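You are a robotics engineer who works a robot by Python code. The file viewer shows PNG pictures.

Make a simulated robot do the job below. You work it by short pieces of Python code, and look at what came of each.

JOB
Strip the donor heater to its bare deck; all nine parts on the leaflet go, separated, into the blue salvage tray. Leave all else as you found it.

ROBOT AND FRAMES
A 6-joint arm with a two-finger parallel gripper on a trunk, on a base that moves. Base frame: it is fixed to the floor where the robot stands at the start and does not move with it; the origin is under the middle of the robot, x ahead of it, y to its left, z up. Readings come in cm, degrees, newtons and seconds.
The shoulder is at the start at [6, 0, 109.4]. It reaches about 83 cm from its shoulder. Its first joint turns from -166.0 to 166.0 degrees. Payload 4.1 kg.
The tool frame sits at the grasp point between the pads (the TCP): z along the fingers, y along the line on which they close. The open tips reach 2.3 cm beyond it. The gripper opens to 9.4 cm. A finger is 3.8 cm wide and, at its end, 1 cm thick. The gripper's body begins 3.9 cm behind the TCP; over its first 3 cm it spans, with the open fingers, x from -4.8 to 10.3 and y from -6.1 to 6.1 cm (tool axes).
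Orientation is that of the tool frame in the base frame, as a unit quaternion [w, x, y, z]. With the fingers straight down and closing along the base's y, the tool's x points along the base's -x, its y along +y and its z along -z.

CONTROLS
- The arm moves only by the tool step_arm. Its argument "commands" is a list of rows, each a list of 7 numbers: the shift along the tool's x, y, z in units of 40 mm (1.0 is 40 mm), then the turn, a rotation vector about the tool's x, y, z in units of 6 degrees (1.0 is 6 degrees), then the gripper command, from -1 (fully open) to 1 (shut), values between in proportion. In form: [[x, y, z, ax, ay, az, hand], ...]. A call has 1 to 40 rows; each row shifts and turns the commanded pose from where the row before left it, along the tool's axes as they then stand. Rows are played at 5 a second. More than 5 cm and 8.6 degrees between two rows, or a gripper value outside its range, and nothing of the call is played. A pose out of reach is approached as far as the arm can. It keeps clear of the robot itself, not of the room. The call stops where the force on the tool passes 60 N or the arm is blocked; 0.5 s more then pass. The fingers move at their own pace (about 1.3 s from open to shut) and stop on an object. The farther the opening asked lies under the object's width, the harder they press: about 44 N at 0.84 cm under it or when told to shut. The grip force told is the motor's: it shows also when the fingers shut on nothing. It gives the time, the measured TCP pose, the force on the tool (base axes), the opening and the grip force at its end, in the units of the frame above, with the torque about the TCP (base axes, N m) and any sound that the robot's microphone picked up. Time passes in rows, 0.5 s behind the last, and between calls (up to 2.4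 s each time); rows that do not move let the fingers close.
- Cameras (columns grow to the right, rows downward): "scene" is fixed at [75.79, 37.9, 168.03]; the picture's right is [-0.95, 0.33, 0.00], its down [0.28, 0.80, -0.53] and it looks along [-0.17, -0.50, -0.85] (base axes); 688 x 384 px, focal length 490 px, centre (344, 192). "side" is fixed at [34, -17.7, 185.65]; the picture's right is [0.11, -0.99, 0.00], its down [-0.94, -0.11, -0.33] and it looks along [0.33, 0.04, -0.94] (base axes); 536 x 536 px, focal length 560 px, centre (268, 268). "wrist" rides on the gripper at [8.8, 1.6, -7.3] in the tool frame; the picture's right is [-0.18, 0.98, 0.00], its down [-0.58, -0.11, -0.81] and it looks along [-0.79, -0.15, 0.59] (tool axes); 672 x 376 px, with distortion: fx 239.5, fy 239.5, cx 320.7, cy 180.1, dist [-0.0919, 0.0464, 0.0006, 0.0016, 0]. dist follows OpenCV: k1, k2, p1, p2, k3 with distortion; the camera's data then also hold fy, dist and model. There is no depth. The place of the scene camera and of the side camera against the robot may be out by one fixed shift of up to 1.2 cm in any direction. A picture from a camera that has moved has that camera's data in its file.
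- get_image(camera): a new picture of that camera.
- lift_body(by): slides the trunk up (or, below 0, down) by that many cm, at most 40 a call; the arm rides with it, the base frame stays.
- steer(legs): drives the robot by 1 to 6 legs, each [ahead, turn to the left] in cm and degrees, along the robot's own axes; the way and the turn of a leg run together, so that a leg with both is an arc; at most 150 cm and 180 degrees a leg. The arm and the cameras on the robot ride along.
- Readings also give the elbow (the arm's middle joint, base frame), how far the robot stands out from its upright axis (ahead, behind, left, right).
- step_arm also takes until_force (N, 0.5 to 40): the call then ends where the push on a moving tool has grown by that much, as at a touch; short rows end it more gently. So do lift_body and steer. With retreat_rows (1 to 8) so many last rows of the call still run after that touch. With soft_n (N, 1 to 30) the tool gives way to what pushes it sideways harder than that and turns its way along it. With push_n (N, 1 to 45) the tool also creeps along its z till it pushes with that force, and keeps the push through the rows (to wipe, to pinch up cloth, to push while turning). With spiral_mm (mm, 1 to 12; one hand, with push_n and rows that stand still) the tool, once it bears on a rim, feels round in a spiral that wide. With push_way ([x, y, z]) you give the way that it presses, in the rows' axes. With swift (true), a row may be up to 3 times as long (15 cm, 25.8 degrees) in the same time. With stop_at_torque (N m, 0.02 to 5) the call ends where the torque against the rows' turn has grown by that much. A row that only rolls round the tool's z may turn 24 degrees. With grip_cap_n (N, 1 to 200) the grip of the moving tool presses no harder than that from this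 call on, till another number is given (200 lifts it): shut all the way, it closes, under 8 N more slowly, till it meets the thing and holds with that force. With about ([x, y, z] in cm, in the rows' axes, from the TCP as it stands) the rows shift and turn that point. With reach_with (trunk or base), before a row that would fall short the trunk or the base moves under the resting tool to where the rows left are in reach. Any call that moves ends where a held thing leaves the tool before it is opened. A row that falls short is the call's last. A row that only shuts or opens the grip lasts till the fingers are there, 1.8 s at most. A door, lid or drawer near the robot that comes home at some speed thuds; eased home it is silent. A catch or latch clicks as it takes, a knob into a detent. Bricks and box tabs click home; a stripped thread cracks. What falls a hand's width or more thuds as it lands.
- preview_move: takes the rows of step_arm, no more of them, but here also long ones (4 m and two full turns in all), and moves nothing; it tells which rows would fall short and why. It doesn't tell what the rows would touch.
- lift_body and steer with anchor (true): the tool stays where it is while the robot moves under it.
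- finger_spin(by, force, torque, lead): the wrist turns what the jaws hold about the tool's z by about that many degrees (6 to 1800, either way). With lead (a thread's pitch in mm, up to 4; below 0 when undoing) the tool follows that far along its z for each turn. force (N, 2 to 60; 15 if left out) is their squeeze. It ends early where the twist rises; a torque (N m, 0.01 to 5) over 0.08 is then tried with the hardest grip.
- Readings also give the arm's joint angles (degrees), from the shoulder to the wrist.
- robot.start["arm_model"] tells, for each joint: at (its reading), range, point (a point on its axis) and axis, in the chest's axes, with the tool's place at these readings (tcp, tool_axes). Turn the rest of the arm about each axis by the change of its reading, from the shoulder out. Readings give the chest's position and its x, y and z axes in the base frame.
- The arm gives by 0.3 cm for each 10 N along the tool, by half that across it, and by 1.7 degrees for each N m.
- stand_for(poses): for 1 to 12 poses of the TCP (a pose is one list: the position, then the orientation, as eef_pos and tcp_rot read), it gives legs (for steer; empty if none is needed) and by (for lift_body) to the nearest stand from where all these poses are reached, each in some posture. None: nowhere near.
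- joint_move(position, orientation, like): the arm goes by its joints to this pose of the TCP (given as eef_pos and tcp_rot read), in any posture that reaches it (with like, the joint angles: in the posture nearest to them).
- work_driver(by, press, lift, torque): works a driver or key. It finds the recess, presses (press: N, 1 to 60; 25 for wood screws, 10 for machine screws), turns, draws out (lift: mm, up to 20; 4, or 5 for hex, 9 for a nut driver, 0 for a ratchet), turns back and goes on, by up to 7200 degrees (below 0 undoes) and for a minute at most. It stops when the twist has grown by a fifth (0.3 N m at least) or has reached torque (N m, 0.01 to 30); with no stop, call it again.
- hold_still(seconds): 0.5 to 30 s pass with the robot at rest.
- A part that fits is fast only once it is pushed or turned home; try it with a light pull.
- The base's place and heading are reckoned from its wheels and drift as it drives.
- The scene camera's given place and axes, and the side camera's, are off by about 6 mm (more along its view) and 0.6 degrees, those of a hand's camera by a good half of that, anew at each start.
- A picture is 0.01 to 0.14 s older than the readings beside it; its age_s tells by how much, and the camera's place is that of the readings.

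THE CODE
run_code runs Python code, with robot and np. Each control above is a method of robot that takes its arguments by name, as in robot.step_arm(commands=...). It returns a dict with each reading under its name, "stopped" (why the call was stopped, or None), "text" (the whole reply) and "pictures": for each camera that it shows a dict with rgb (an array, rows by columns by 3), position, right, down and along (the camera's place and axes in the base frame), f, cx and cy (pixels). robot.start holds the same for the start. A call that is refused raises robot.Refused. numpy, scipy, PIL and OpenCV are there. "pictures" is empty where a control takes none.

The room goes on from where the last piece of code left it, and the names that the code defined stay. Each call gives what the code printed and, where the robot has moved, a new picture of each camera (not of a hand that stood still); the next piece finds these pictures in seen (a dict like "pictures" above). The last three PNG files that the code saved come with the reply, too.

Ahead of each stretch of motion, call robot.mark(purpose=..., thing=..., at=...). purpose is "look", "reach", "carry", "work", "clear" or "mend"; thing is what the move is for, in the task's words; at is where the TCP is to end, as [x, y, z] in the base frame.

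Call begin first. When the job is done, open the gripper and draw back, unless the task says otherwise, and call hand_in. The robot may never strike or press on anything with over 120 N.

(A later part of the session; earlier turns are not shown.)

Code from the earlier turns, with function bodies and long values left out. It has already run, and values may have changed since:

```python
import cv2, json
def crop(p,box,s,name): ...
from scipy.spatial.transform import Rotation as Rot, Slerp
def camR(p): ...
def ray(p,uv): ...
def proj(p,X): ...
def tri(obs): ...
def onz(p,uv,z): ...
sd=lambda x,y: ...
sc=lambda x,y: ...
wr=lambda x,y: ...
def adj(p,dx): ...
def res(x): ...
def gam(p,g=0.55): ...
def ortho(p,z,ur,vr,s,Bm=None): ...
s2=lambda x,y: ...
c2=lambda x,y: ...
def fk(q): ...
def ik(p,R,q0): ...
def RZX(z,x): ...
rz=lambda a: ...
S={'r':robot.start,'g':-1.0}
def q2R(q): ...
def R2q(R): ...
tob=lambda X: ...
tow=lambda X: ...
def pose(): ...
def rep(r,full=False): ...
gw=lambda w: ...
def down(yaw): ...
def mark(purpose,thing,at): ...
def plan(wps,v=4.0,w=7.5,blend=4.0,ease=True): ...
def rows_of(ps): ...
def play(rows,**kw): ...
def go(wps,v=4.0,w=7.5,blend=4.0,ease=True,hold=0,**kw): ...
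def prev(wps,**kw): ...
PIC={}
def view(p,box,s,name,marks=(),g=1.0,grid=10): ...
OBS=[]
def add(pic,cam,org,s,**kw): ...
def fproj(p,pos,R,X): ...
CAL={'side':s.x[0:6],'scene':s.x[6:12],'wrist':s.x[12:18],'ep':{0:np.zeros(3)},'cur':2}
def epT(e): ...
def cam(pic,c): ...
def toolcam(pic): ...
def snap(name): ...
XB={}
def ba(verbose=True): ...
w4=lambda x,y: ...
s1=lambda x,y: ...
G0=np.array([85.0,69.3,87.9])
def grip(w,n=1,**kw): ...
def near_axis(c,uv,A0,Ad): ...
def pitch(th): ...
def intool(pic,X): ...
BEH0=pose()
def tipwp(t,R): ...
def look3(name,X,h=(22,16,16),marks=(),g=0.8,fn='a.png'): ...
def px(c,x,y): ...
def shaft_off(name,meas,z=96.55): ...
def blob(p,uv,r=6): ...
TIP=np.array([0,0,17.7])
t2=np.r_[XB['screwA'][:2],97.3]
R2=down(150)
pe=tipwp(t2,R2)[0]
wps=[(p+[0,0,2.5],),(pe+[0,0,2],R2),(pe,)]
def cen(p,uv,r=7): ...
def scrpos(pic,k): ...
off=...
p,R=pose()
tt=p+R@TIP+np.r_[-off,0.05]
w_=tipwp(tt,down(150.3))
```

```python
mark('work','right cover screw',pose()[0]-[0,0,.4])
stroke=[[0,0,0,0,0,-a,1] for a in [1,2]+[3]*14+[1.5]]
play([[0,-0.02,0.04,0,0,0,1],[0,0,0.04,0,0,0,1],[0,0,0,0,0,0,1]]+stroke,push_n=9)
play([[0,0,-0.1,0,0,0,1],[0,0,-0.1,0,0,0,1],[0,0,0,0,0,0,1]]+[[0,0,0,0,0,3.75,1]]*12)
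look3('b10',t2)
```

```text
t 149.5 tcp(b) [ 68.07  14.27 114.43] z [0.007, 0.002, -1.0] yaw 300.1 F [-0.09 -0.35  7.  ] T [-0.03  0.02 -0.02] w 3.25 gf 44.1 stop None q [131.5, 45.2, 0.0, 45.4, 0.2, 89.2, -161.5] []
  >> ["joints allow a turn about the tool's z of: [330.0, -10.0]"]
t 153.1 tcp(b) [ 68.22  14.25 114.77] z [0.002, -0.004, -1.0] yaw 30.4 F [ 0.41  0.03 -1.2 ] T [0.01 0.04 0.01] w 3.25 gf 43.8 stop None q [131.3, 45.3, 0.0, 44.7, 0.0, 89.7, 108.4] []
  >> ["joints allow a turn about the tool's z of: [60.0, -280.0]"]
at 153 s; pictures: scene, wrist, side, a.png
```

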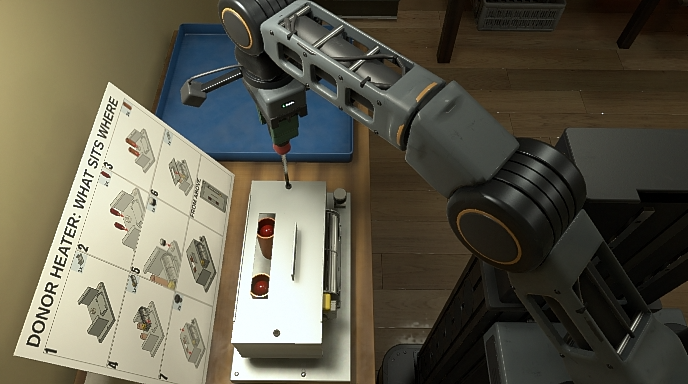

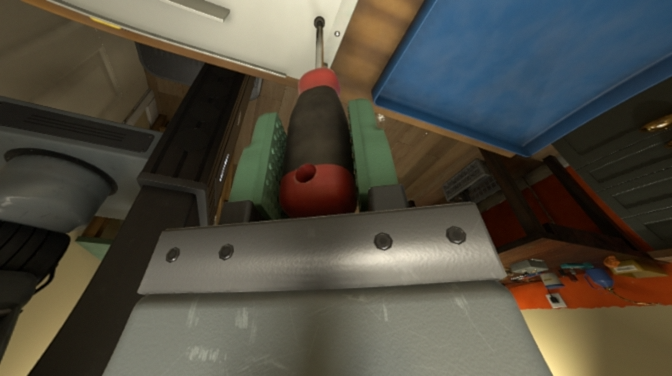

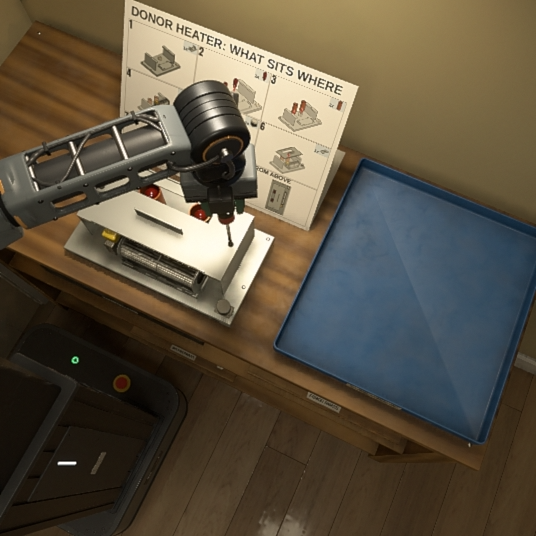

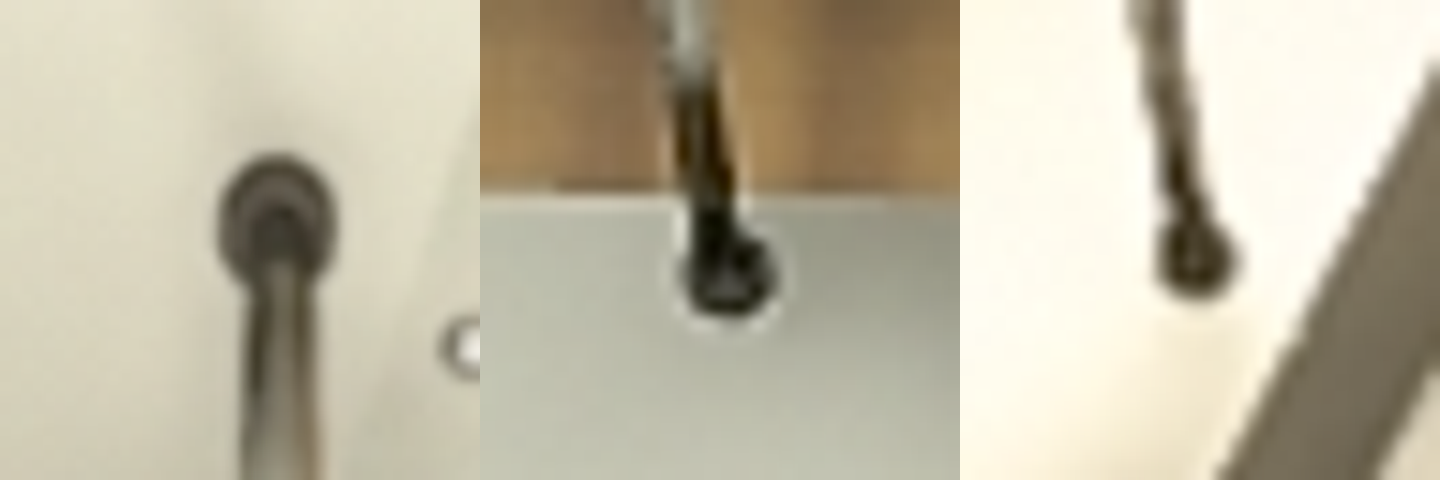

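```python
mark('work','right cover screw',pose()[0]-[0,0,.3])
play([[0,-0.005,0.04,0,0,0,1],[0,0,0.04,0,0,0,1],[0,0,0,0,0,0,1]]+[[0,0,0,0,0,-a,1] for a in [1,2]+[3]*14],push_n=9)
p,R=pose();t0=p+R@TIP;pb,Rb=BEH0;tb=pb+Rb@TIP;sl=Slerp([0,1],Rot.from_matrix([R,Rb]))
wps=[(p+[0,0,3],R)]+[tipwp(t0+(tb-t0)*a+[0,0,h],sl(a).as_matrix()) for a,h in ((.2,4),(.4,4.5),(.6,4.5),(.8,4),(1,3))]+[(pb+[0,0.15,0.8],Rb)]
prev(wps)
mark('carry','screwdriver',pb)
go(wps,v=3,w=7)
b11=snap('b11')
print(scrpos('a0','screwA'),scrpos('b11','screwA'),scrpos('b11','screwB'))
view(b11['wrist'],(200,0,460,230),5,'a.png',g=0.8)
view(b11['side'],(50,170,170,260),10,'b.png',g=0.8)
view(b11['scene'],(260,245,350,384),8,'c.png',g=0.8)
```

```text
t 157.4 tcp(b) [ 68.13  14.21 114.44] z [0.003, 0.001, -1.0] yaw 300.2 F [0.09 0.35 7.2 ] T [0.01 0.03 0.04] w 3.25 gf 44.7 stop None q [131.5, 45.4, 0.0, 45.0, 0.2, 89.5, -161.7] []
  >> ["joints allow a turn about the tool's z of: [330.0, -10.0]"]
every row is in reach
t 161.1 tcp(b) [64.45 43.63 98.13] z [0.004, -0.998, -0.061] yaw 274.8 F [-0.19  0.57 -0.2 ] T [ 0.02  0.02 -0.01] w 3.25 gf 44.0 stop None q [78.2, 45.0, 0.0, 112.2, -78.0, 91.2, -22.6] []
  >> ["joints allow a turn about the tool's z of: [190.0, -150.0]"]
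[68.04 14.44 96.44] [68.04 14.45 96.69] [68.03 39.79 96.77]
at 161 s; pictures: scene, wrist, side, a.png, b.png, c.png
```

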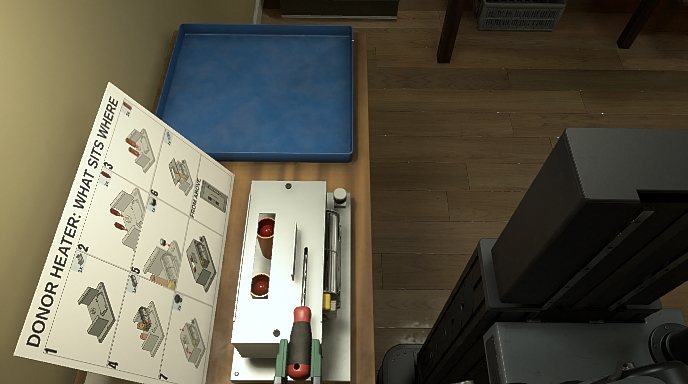

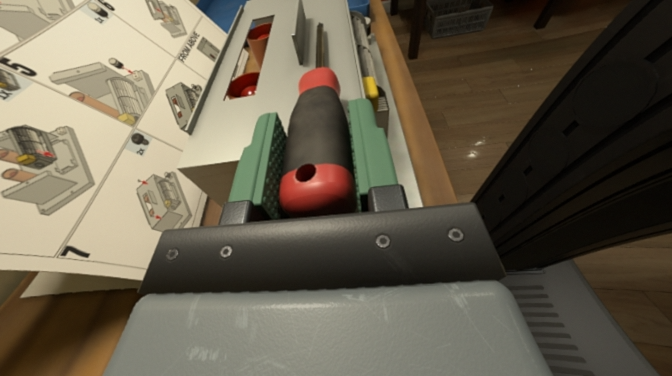

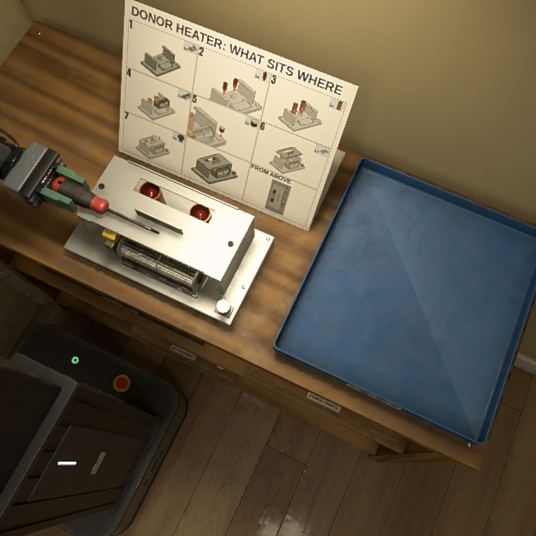

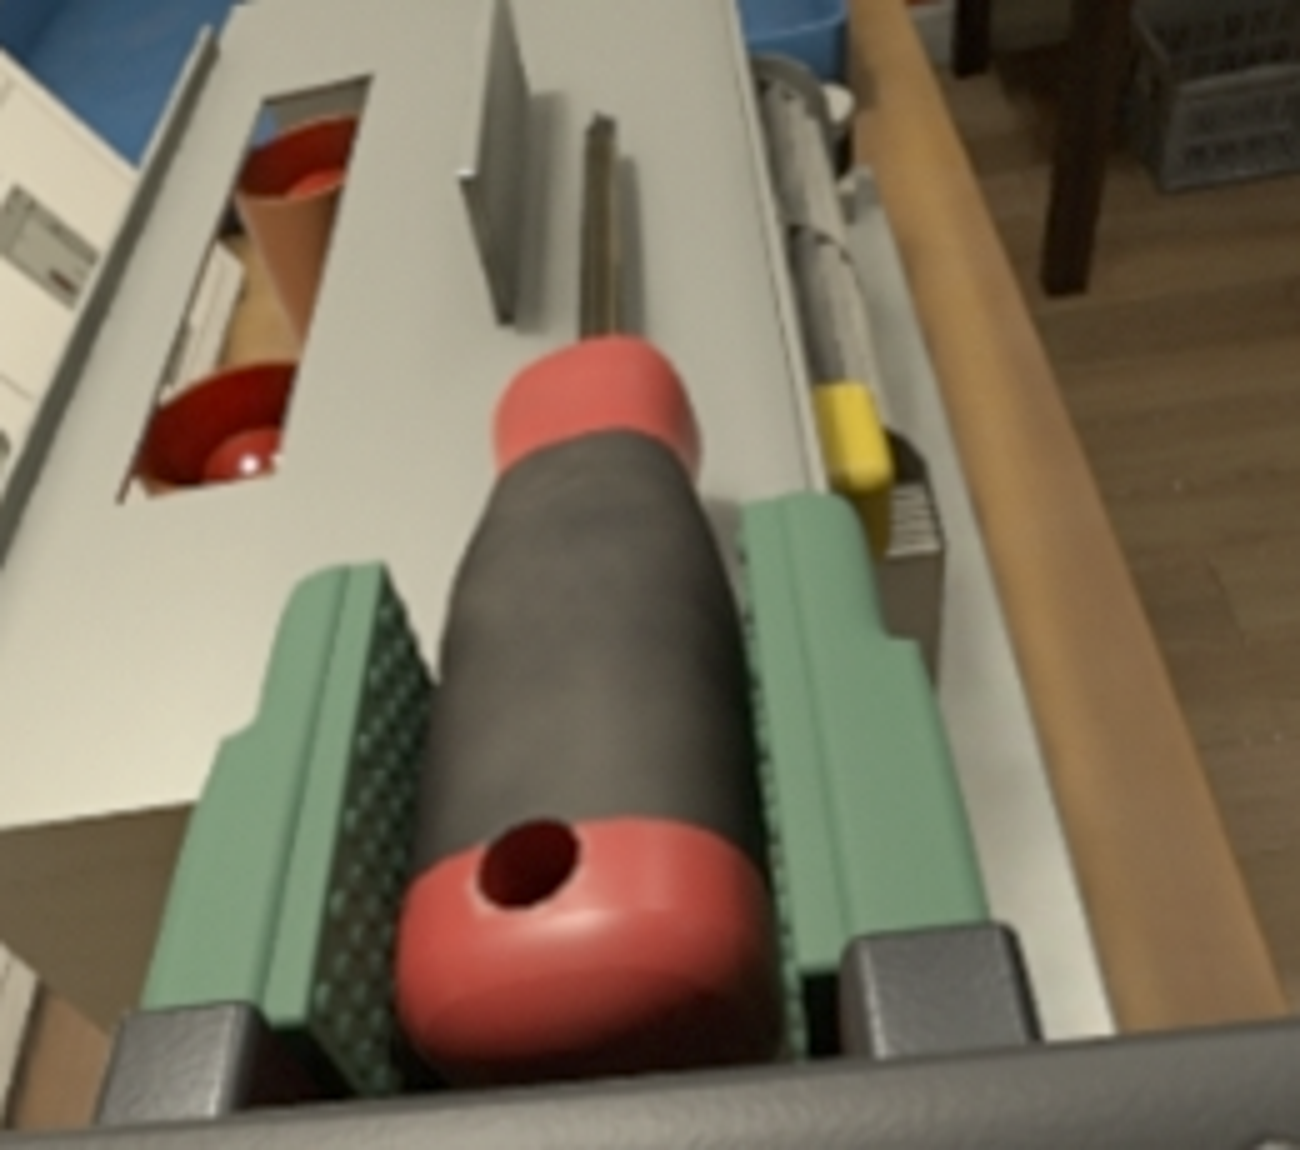

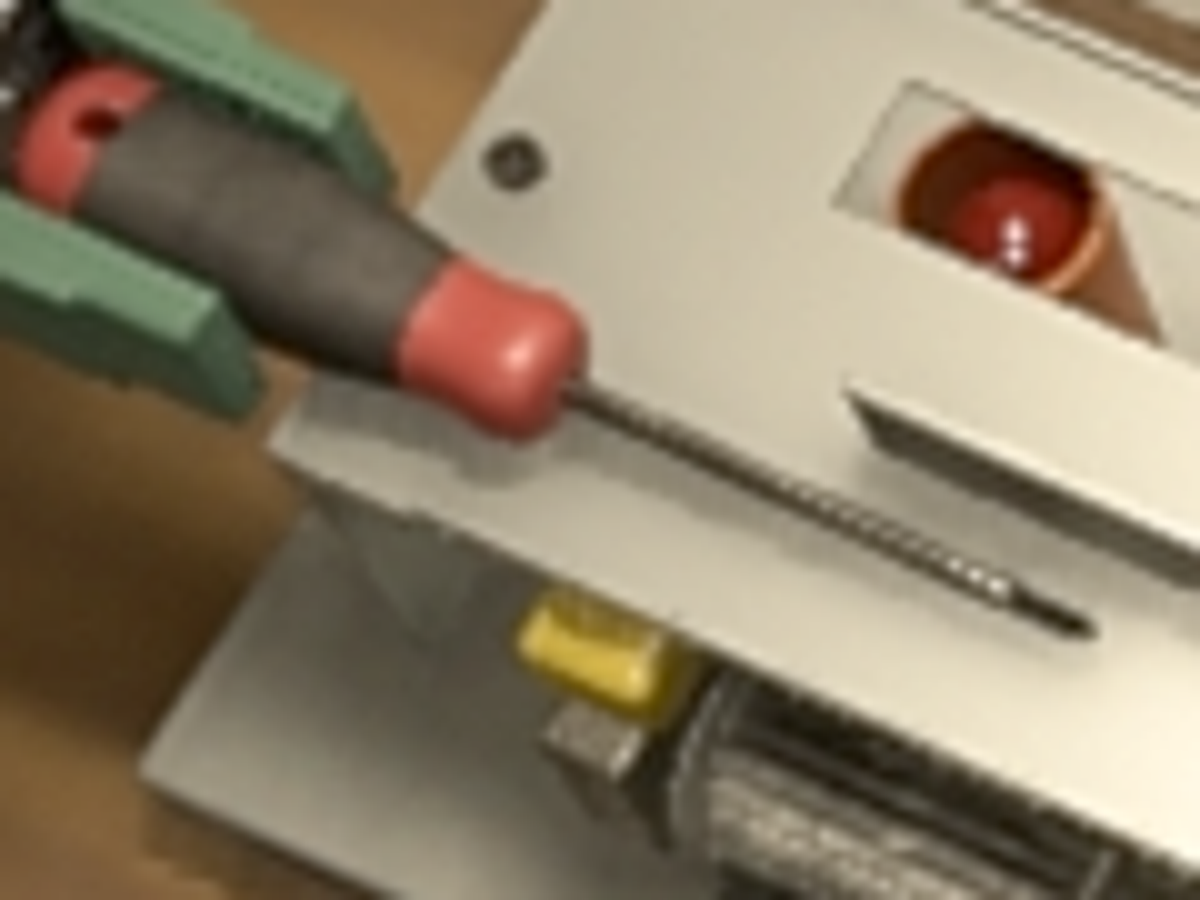

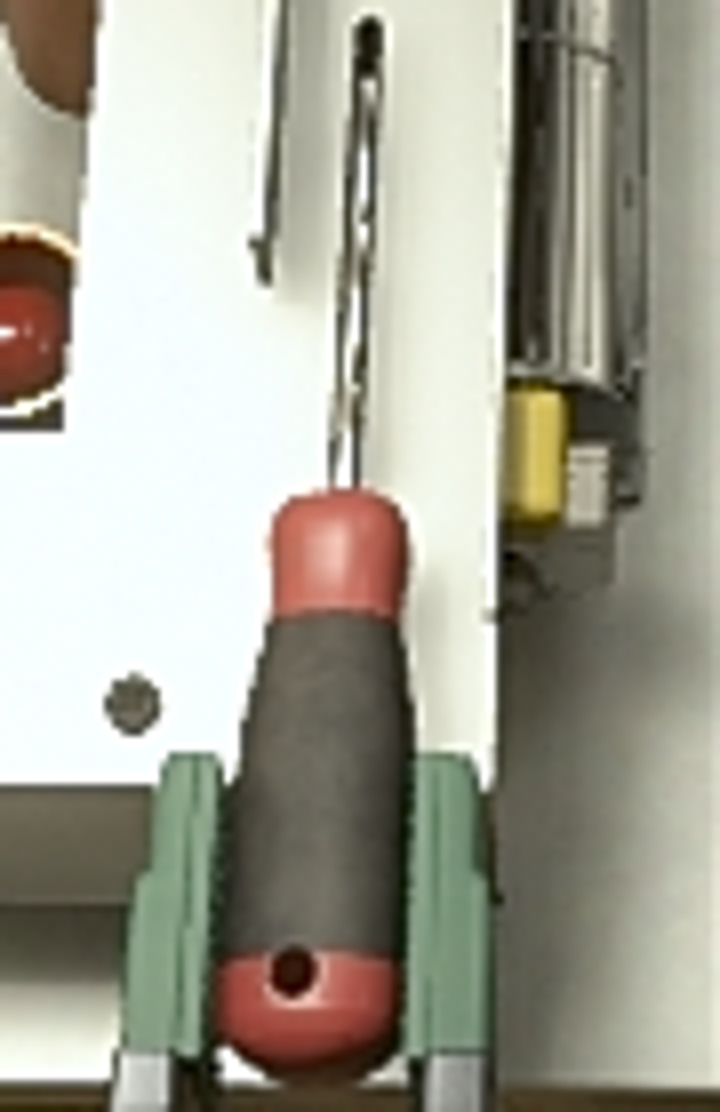

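```python
mark('carry','screwdriver',(64.15,43.6,97.95))
go([((64.15,43.58,98.1),pitch(86.5)),((64.15,43.58,97.7),)],v=0.14,blend=0.01,ease=False,until_force=2.5)
mark('clear','screwdriver',pose()[0])
grip(4.3,1)
b12=snap('b12')
view(b12['scene'],(260,245,350,384),8,'c.png',g=0.8)
```

```text
t 163.1 tcp(b) [64.11 43.7  98.06] z [-0.003, -0.998, -0.059] yaw 269.5 F [0.12 0.57 1.  ] T [-0.01  0.01  0.03] w 3.25 gf 43.9 stop stopped in row 6: the force on the tool changed by as much as was asked; the commanded pose now lies on the row's line, as far along as the tool got q [78.1, 45.2, 0.0, 112.4, -77.5, 91.5, -21.8] []
  >> ["joints allow a turn about the tool's z of: [190.0, -150.0]", "stopped in row 6: the force on the tool changed by as much as was asked; the commanded pose now lies on the row's line, as far along as the tool got"]
t 163.8 tcp(b) [64.13 43.69 98.04] z [-0.003, -0.998, -0.059] yaw 269.5 F [0.47 0.48 0.5 ] T [0. 0. 0.] w 4.28 gf 0.0 stop None q [78.1, 45.3, 0.0, 112.4, -77.5, 91.5, -21.8] []
  >> ['mean force: [-0.01, -0.04, 0.43]', "joints allow a turn about the tool's z of: [190.0, -150.0]"]
at 164 s; pictures: scene, wrist, side, c.png
```

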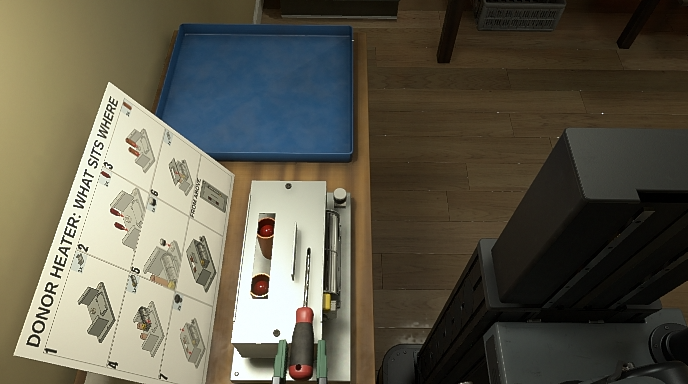

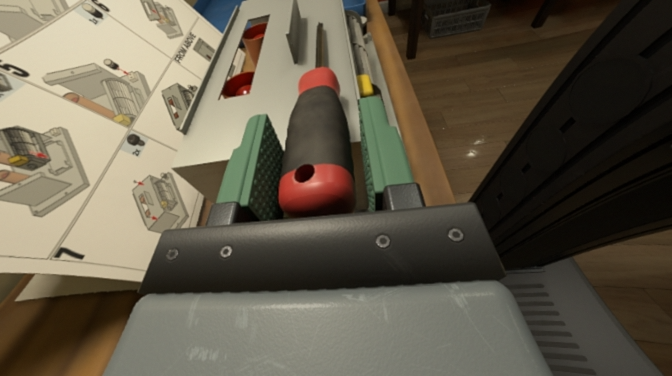

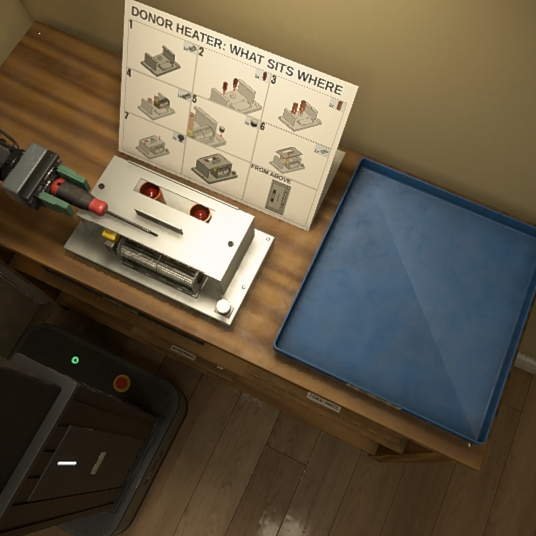

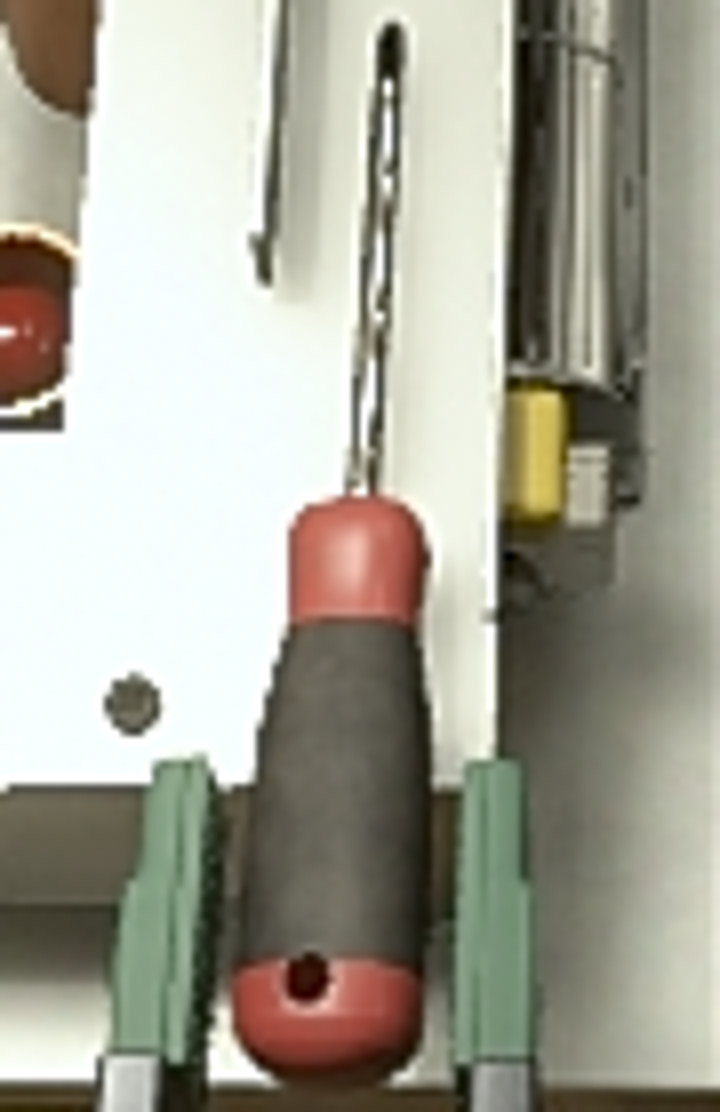

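```python
pg=np.array([64.1,41.5,99.4])
mark('reach','screwdriver',pg)
go([((64.12,43.1,99.0),pitch(43)),(pg,pitch(0))],w=5)
r=grip(0,2)
assert 3.1<r['gripper_width']<3.4
mark('carry','screwdriver',G0)
go([(pg+[0,0,3],),((67,46,102.4),down(267)),((78,62,101),down(248)),(G0+[0,0,4.5],down(245.3)),(G0+[0,0,0.9],)],blend=5)
go([(G0+[0,0,-0.3],)],v=0.2,ease=False,until_force=2.5)
```

```text
t 168.1 tcp(b) [64.24 41.57 99.36] z [0.0, -0.003, -1.0] yaw 270.0 F [-0.22 -1.23 -0.4 ] T [ 0.02 -0.   -0.02] w 4.28 gf 0.1 stop None q [105.9, 20.6, 0.0, 112.2, -0.1, 47.1, -105.8] []
  >> ["joints allow a turn about the tool's z of: [270.0, -60.0]"]
t 169.3 tcp(b) [64.26 41.56 99.34] z [0.0, -0.003, -1.0] yaw 270.0 F [-0.38 -0.13  1.  ] T [-0.02 -0.02  0.  ] w 3.26 gf 44.3 stop None q [105.9, 20.7, 0.0, 112.2, -0.1, 47.1, -105.8] []
  >> ['mean force: [0.21, 0.12, 0.32]', "joints allow a turn about the tool's z of: [270.0, -60.0]"]
t 172.4 tcp(b) [85.   69.37 88.98] z [-0.004, 0.007, -1.0] yaw 245.4 F [ 0.19  0.06 -0.7 ] T [ 0.04 -0.03  0.01] w 3.26 gf 44.1 stop None q [75.0, 70.1, 0.0, 43.1, 0.4, 66.8, -50.4] []
  >> ["joints allow a turn about the tool's z of: [220.0, -120.0]"]
t 174.3 tcp(b) [84.98 69.37 88.05] z [-0.004, 0.004, -1.0] yaw 245.4 F [-0.48  0.79  0.1 ] T [-0.01 -0.01 -0.05] w 3.26 gf 44.0 stop stopped in row 7: the force on the tool changed by as much as was asked; the commanded pose now lies on the row's line, as far along as the tool got q [75.0, 71.1, 0.0, 42.9, 0.3, 66.2, -50.4] []
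  >> ["joints allow a turn about the tool's z of: [220.0, -120.0]", "stopped in row 7: the force on the tool changed by as much as was asked; the commanded pose now lies on the row's line, as far along as the tool got"]
at 174 s; pictures: scene, wrist, side
```

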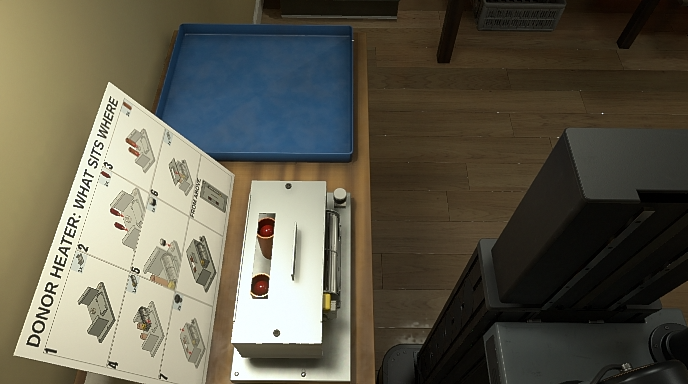

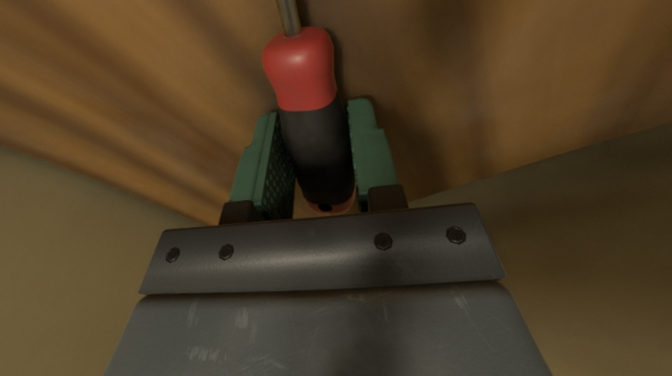

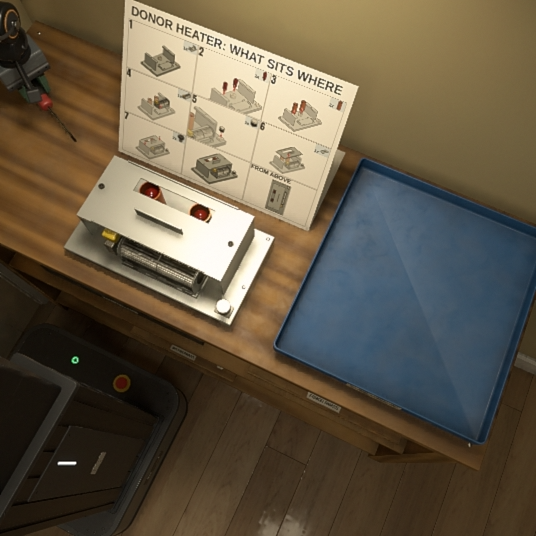

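```python
mark('clear','screwdriver',(68,62,104))
grip(4.6,1)
go([(G0+[0,0,6],),((78,65,101.5),down(228),4),((68,62,104),down(195),2.4)],blend=5)
mark('reach','right cover screw',(68,16,104))
r=rep(robot.steer(legs=[[-46,0]]),True)
CAL['cur']=3
c1=snap('c1');print(tob(r['chest position']))
view(c1['wrist'],(150,0,650,240),3,'a.png',[proj(cam('c1','wrist'),XB[k]) for k in ['screwA','covBR','slotBR','slotFR','slotFL','slotBL','finR','finL','screwB','leafBR']])
```

```text
t 175.1 tcp(b) [85.   69.35 88.03] z [-0.004, 0.004, -1.0] yaw 245.2 F [-0.09 -0.66  0.9 ] T [ 0.01  0.03 -0.01] w 4.67 gf 0.2 stop None q [75.0, 71.1, 0.0, 42.8, 0.3, 66.2, -50.4] []
  >> ['mean force: [-0.06, 0.32, -0.04]', "joints allow a turn about the tool's z of: [220.0, -120.0]"]
t 177.7 tcp(b) [ 68.06  61.77 103.83] z [0.008, 0.0, -1.0] yaw 195.0 F [-0.13  0.38 -0.2 ] T [ 0.    0.   -0.02] w 2.36 gf 0.1 stop None q [78.6, 21.1, 0.0, 102.8, 0.0, 55.7, -3.5] []
  >> ["joints allow a turn about the tool's z of: [170.0, -170.0]"]
time_s: 180.6
eef_pos: [69.89, -7.54, 103.73]
tcp_rot: [0.003, 0.034, 0.999, 0.0]
force: [-0.3, -0.4, 0.0]
wrist_torque: [0.0, -0.01, -0.01]
gripper_width: 2.36
finger_force: 0.0
joint angles: [78.6, 21.2, 0.0, 102.7, 0.0, 55.9, -3.7]
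elbow: [40.12, -3.4, 137.27]
trunk travel left (down, up): [-52.4, 6.6]
robot x, y, heading: [23.74, -7.23, 71.3]
stands out: [25.5, 25.7, 27.5, 48.9]
chest position: [23.69, -7.48, 109.4]
chest axes: [[0.3237, 0.9462, 0.0003], [-0.9462, 0.3237, 0.0], [-0.0001, -0.0003, 1.0]]
t 180.6 tcp(b) [ 67.84  15.11 103.73] z [0.006, 0.002, -1.0] yaw 194.8 F [-0.16 -0.48  0.  ] T [ 0.   -0.01 -0.01] w 2.36 gf 0.0 stop None q [78.6, 21.2, 0.0, 102.7, 0.0, 55.9, -3.7] []
[ 24.06   0.35 109.4 ]
at 181 s; pictures: scene, wrist, side, a.png
```

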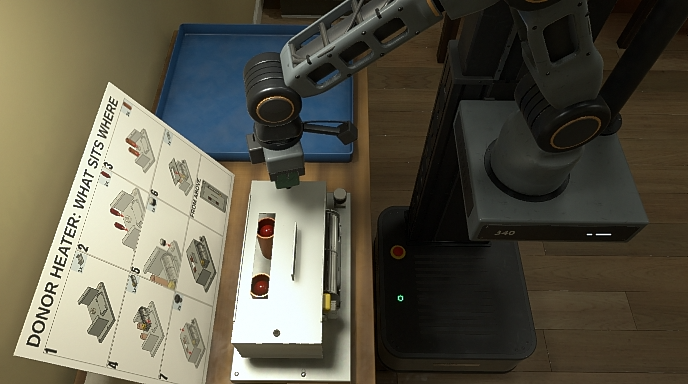

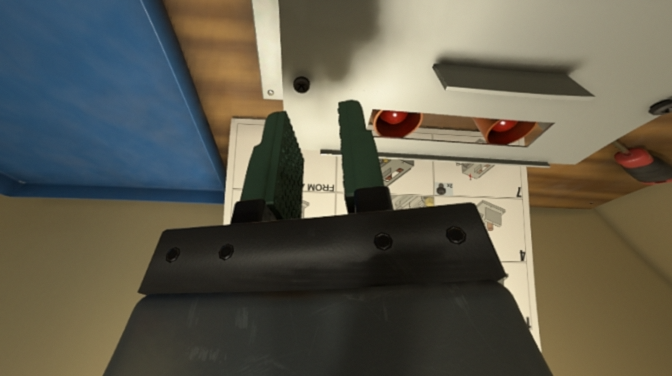

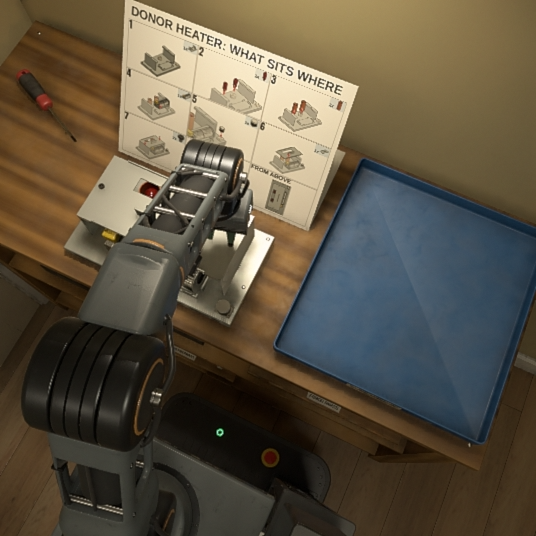

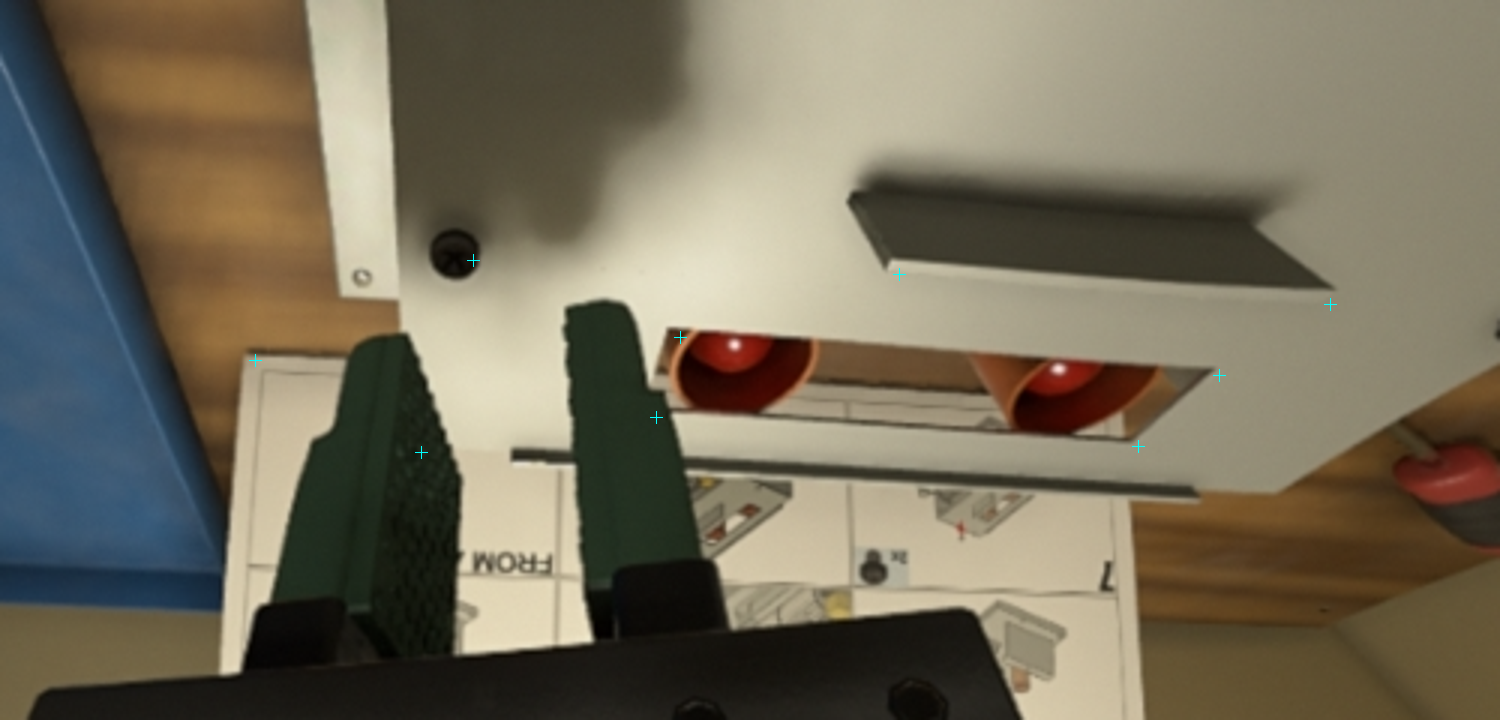

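```python
add('c1','wrist',(150,0),3,slotFR=(668,328),slotFL=(1216,368),slotBL=(1134,440),finR=(889,268),finL=(1334,292),covBL=(1280,493),leafBR=(246,353),dot=(1324,610),scrA2=(455,254))
for c in ['side','scene']: OBS.append(('a0',c,'scrA2',cen(PIC['b11'][c],proj(cam('a0',c),XB['screwA']+[0,0,.2]))))
ba(False);print(XB['scrA2'],XB['screwA'],XB['covFR'],pose()[0],intool('c1',XB['scrA2']))
ZC=XB['covFR'][2]
pa=np.r_[XB['scrA2'][:2],ZC+2.3+0.7]
mark('reach','right cover screw',pa-[0,0,.6])
go([(pa+[0,0,1.5],down(191)),(pa,)],v=1.6)
c2_=snap('c2');tc=toolcam('c2')
view(c2_['wrist'],(260,70,380,180),10,'a.png',[proj(tc,(0,0,z)) for z in (2.3,2.6,2.9)],g=0.6)
```

```text
cost 45.738968731943245 rms 0.3150124527015895 a 1.839112949329535 hand [ 0.43  0.7   0.59  0.21 -2.79  0.67 -2.35  3.29]
[[ 0.66 -0.59  0.66 -0.11  0.3   0.09]
 [ 0.81 -0.31  0.61 -0.17 -0.01 -0.57]
 [ 0.11 -0.    0.22  0.19  0.27  0.06]] {0: array([0., 0., 0.]), 1: array([-0.68, -0.46, -0.24]), 2: array([-0.62, -0.55, -0.37]), 3: array([-0.32, -0.21, -0.28])}
[(('c1', 'wrist', 'finR'), array([ 0.01, -1.73]))]
[68.04 14.4  96.67] [68.02 14.43 96.51] [61.59 13.13 96.34] [ 68.14  15.46 103.73] [ 0.23 -1.06  7.15]
t 182.0 tcp(b) [68.06 14.29 99.23] z [-0.006, 0.0, -1.0] yaw 191.2 F [ 0.06  0.13 -0.7 ] T [0.04 0.   0.  ] w 2.36 gf 0.0 stop None q [80.1, 25.0, 0.0, 105.6, 0.2, 49.7, -1.4] []
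  >> ["joints allow a turn about the tool's z of: [170.0, -170.0]"]
at 182 s; pictures: scene, wrist, side, a.png
```

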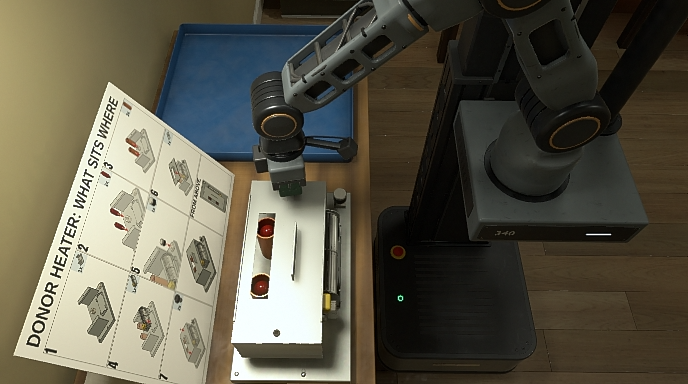

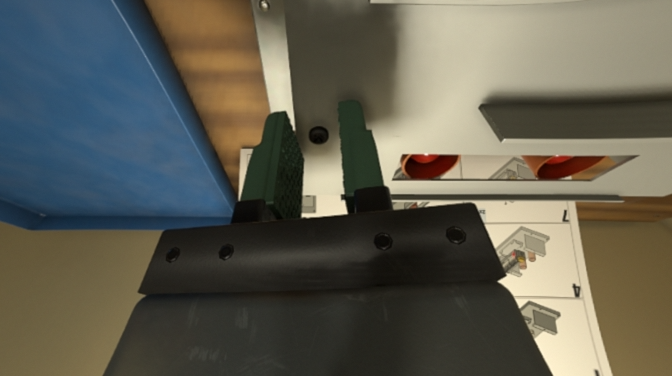

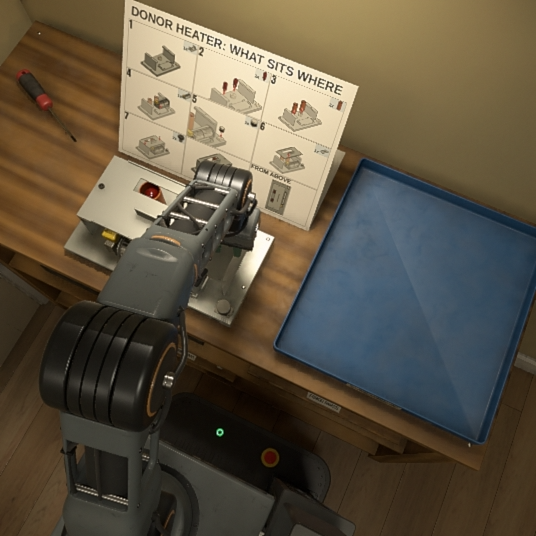

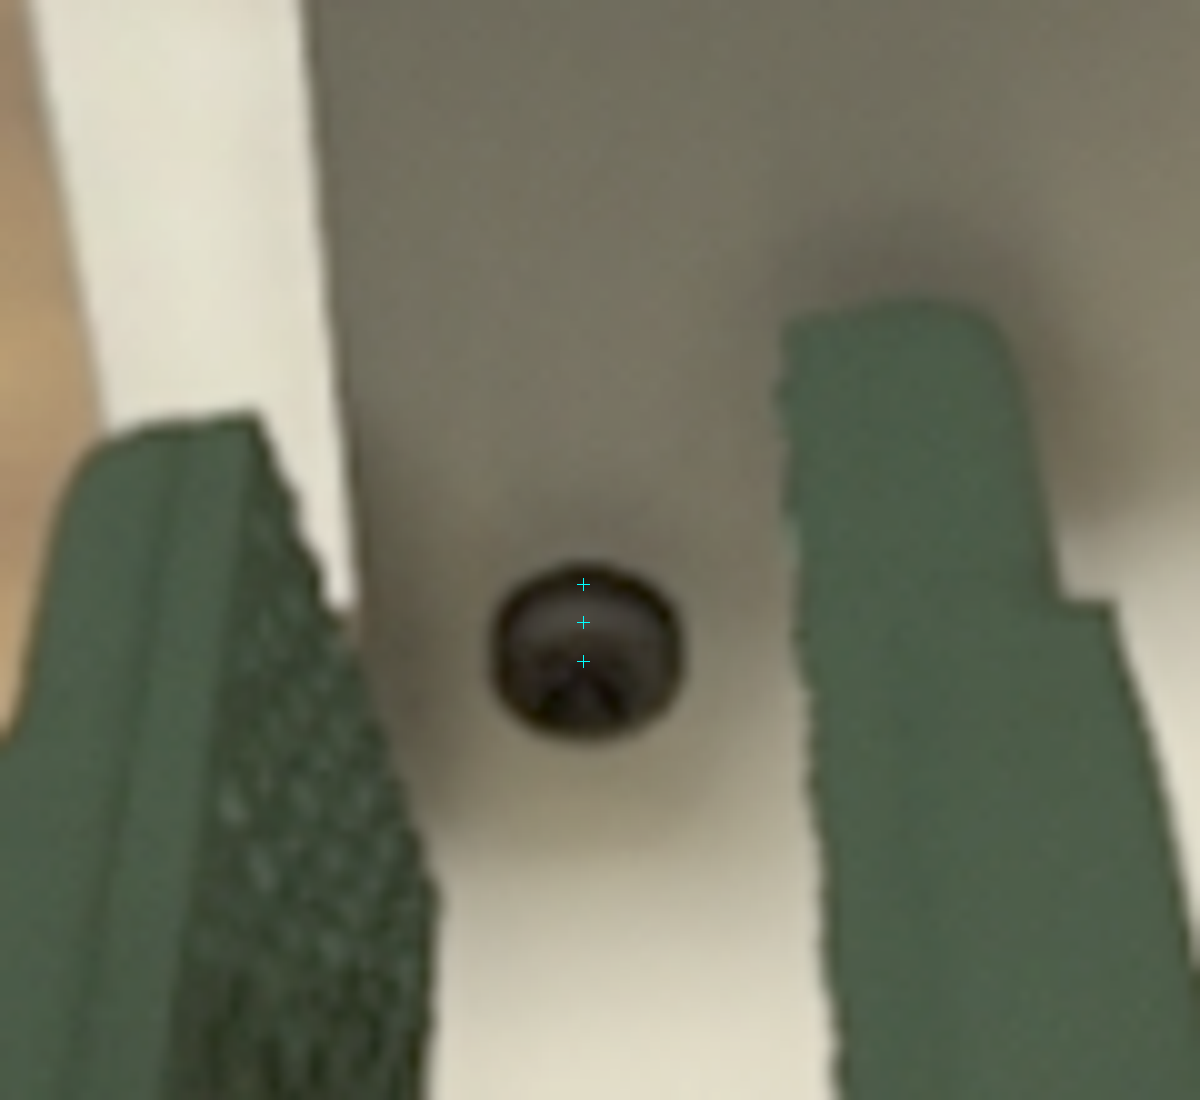

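```python
def touch(target,R=None,v=0.1,back=0.12,f=2.0):
    rows=rows_of(plan([(target,R)],v=v,ease=False))
    if back: return play(rows+[[0,0,-back/4,0,0,0,S['g']]],until_force=f,retreat_rows=1)
    return play(rows,until_force=f)
p,R=pose()
mark('reach','right cover screw',(p[0]+0.08,p[1],ZC+2.4))
touch((p[0]+0.08,p[1]+0.03,ZC+2.0),down(191.2))
c3_=snap('c3');tc=toolcam('c3')
view(c3_['wrist'],(260,70,380,180),10,'a.png',[proj(tc,(0,0,z)) for z in (1.8,2.0,2.3)],g=0.6)
```

```text
t 184.8 tcp(b) [68.22 14.35 98.82] z [0.004, -0.001, -1.0] yaw 191.2 F [0.12 0.25 0.4 ] T [ 0.02  0.02 -0.03] w 2.36 gf 0.1 stop None q [80.1, 25.6, 0.0, 105.8, 0.1, 48.5, -1.3] []
  >> ["joints allow a turn about the tool's z of: [170.0, -170.0]", 'a touch in row 9; it went on from row 10']
at 185 s; pictures: scene, wrist, side, a.png
```

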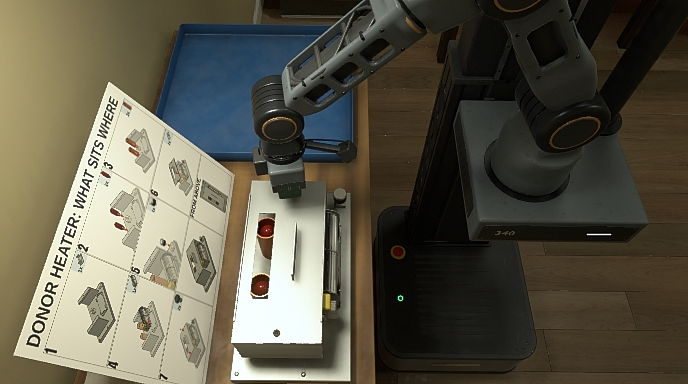

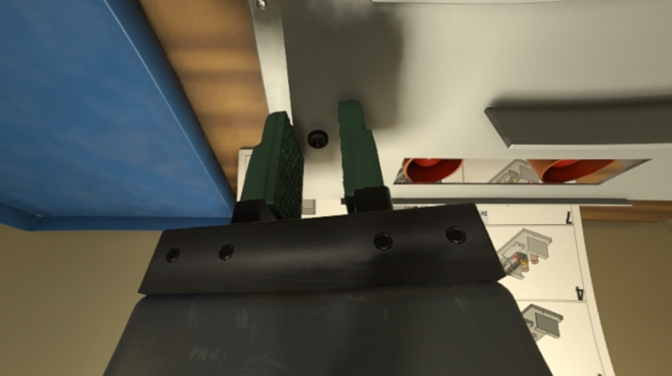

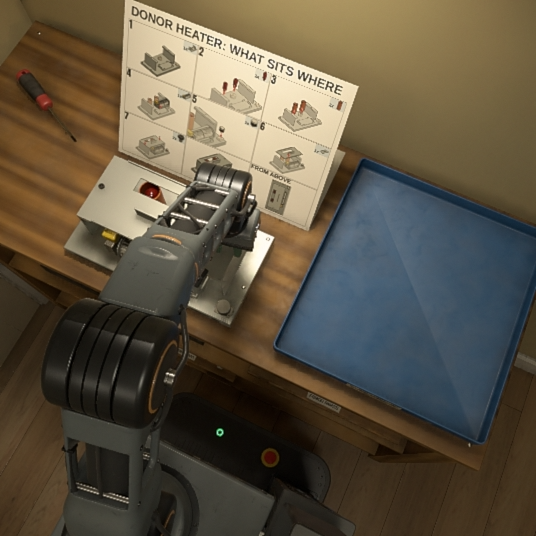

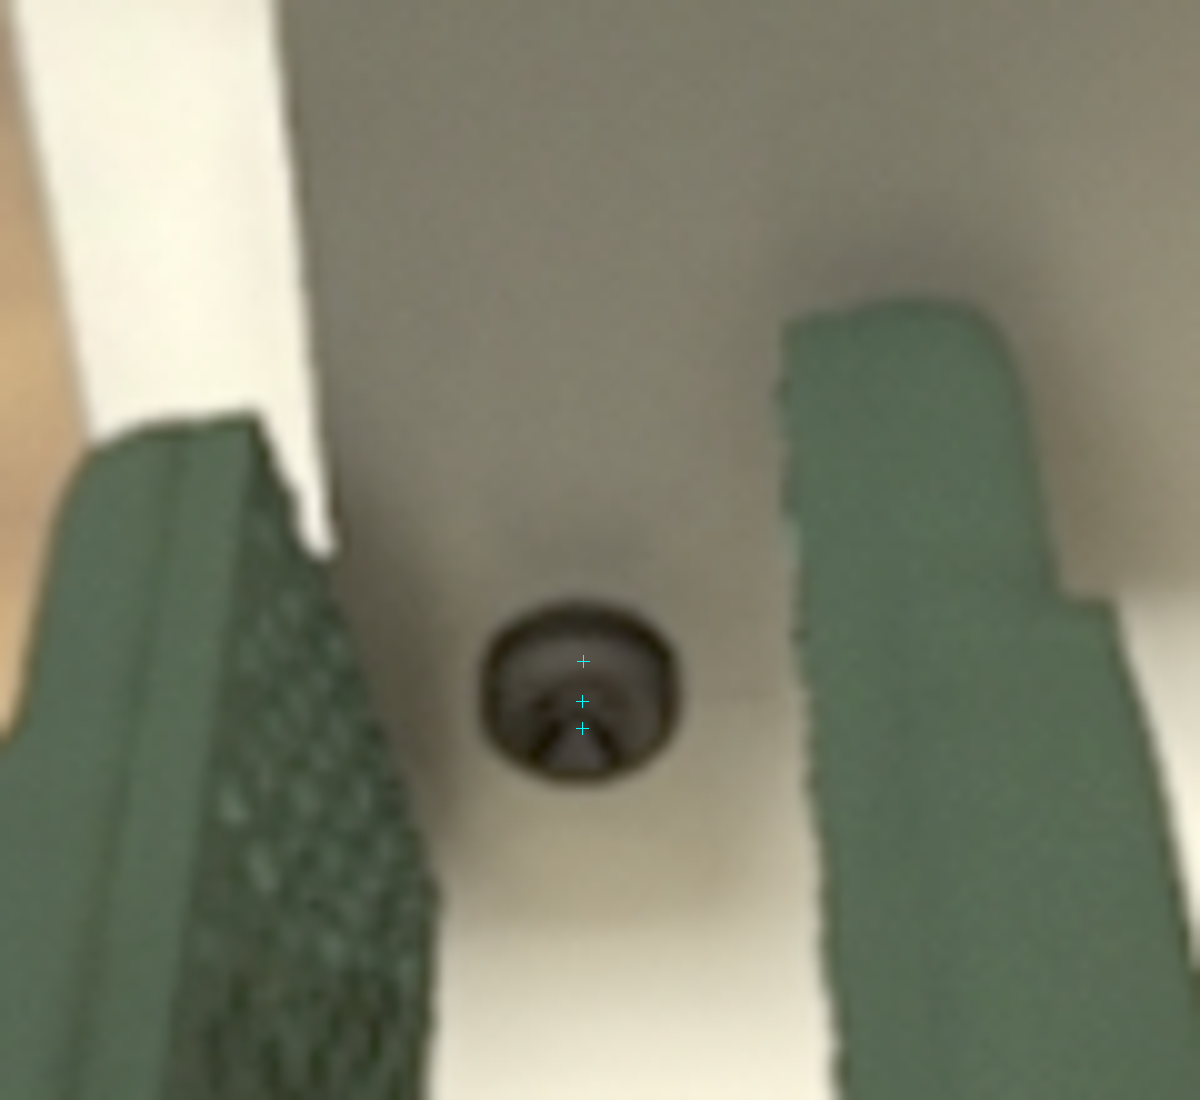

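```python
mark('work','right cover screw',pose()[0]+[0,0,.3])
r=rep(robot.finger_spin(by=-1440,force=18,lead=-0.9),True)
c4_=snap('c4');tc=toolcam('c4')
view(c4_['wrist'],(260,70,380,180),10,'a.png',[proj(tc,(0,0,z)) for z in (1.8,2.0,2.3)],g=0.6)
```

```text
time_s: 211.0
eef_pos: [69.73, -8.67, 99.51]
tcp_rot: [0.0, 0.949, -0.316, -0.004]
force: [-0.5, -0.3, 0.8]
wrist_torque: [-0.02, 0.02, 0.0]
gripper_width: 0.99
finger_force: 14.9
joint angles: [80.2, 25.4, 0.0, 104.7, 0.1, 50.3, -152.2]
elbow: [42.32, -4.05, 136.45]
trunk travel left (down, up): [-52.4, 6.6]
robot x, y, heading: [23.75, -7.2, 71.3]
stands out: [25.5, 25.7, 27.5, 54.7]
chest position: [23.67, -7.41, 109.48]
chest axes: [[0.3235, 0.9462, 0.0], [-0.9462, 0.3235, 0.0], [0.0, -0.0001, 1.0]]
fingers rolled: -690.0
strokes: 5
stopped: it has come off its thread and is still held
t 211.0 tcp(b) [68.35 14.34 99.51] z [-0.008, -0.0, -1.0] yaw 341.9 F [-0.38 -0.44  0.8 ] T [-0.03  0.01  0.  ] w 0.99 gf 14.9 stop it has come off its thread and is still held q [80.2, 25.4, 0.0, 104.7, 0.1, 50.3, -152.2] []
at 211 s; pictures: scene, wrist, side, a.png
```

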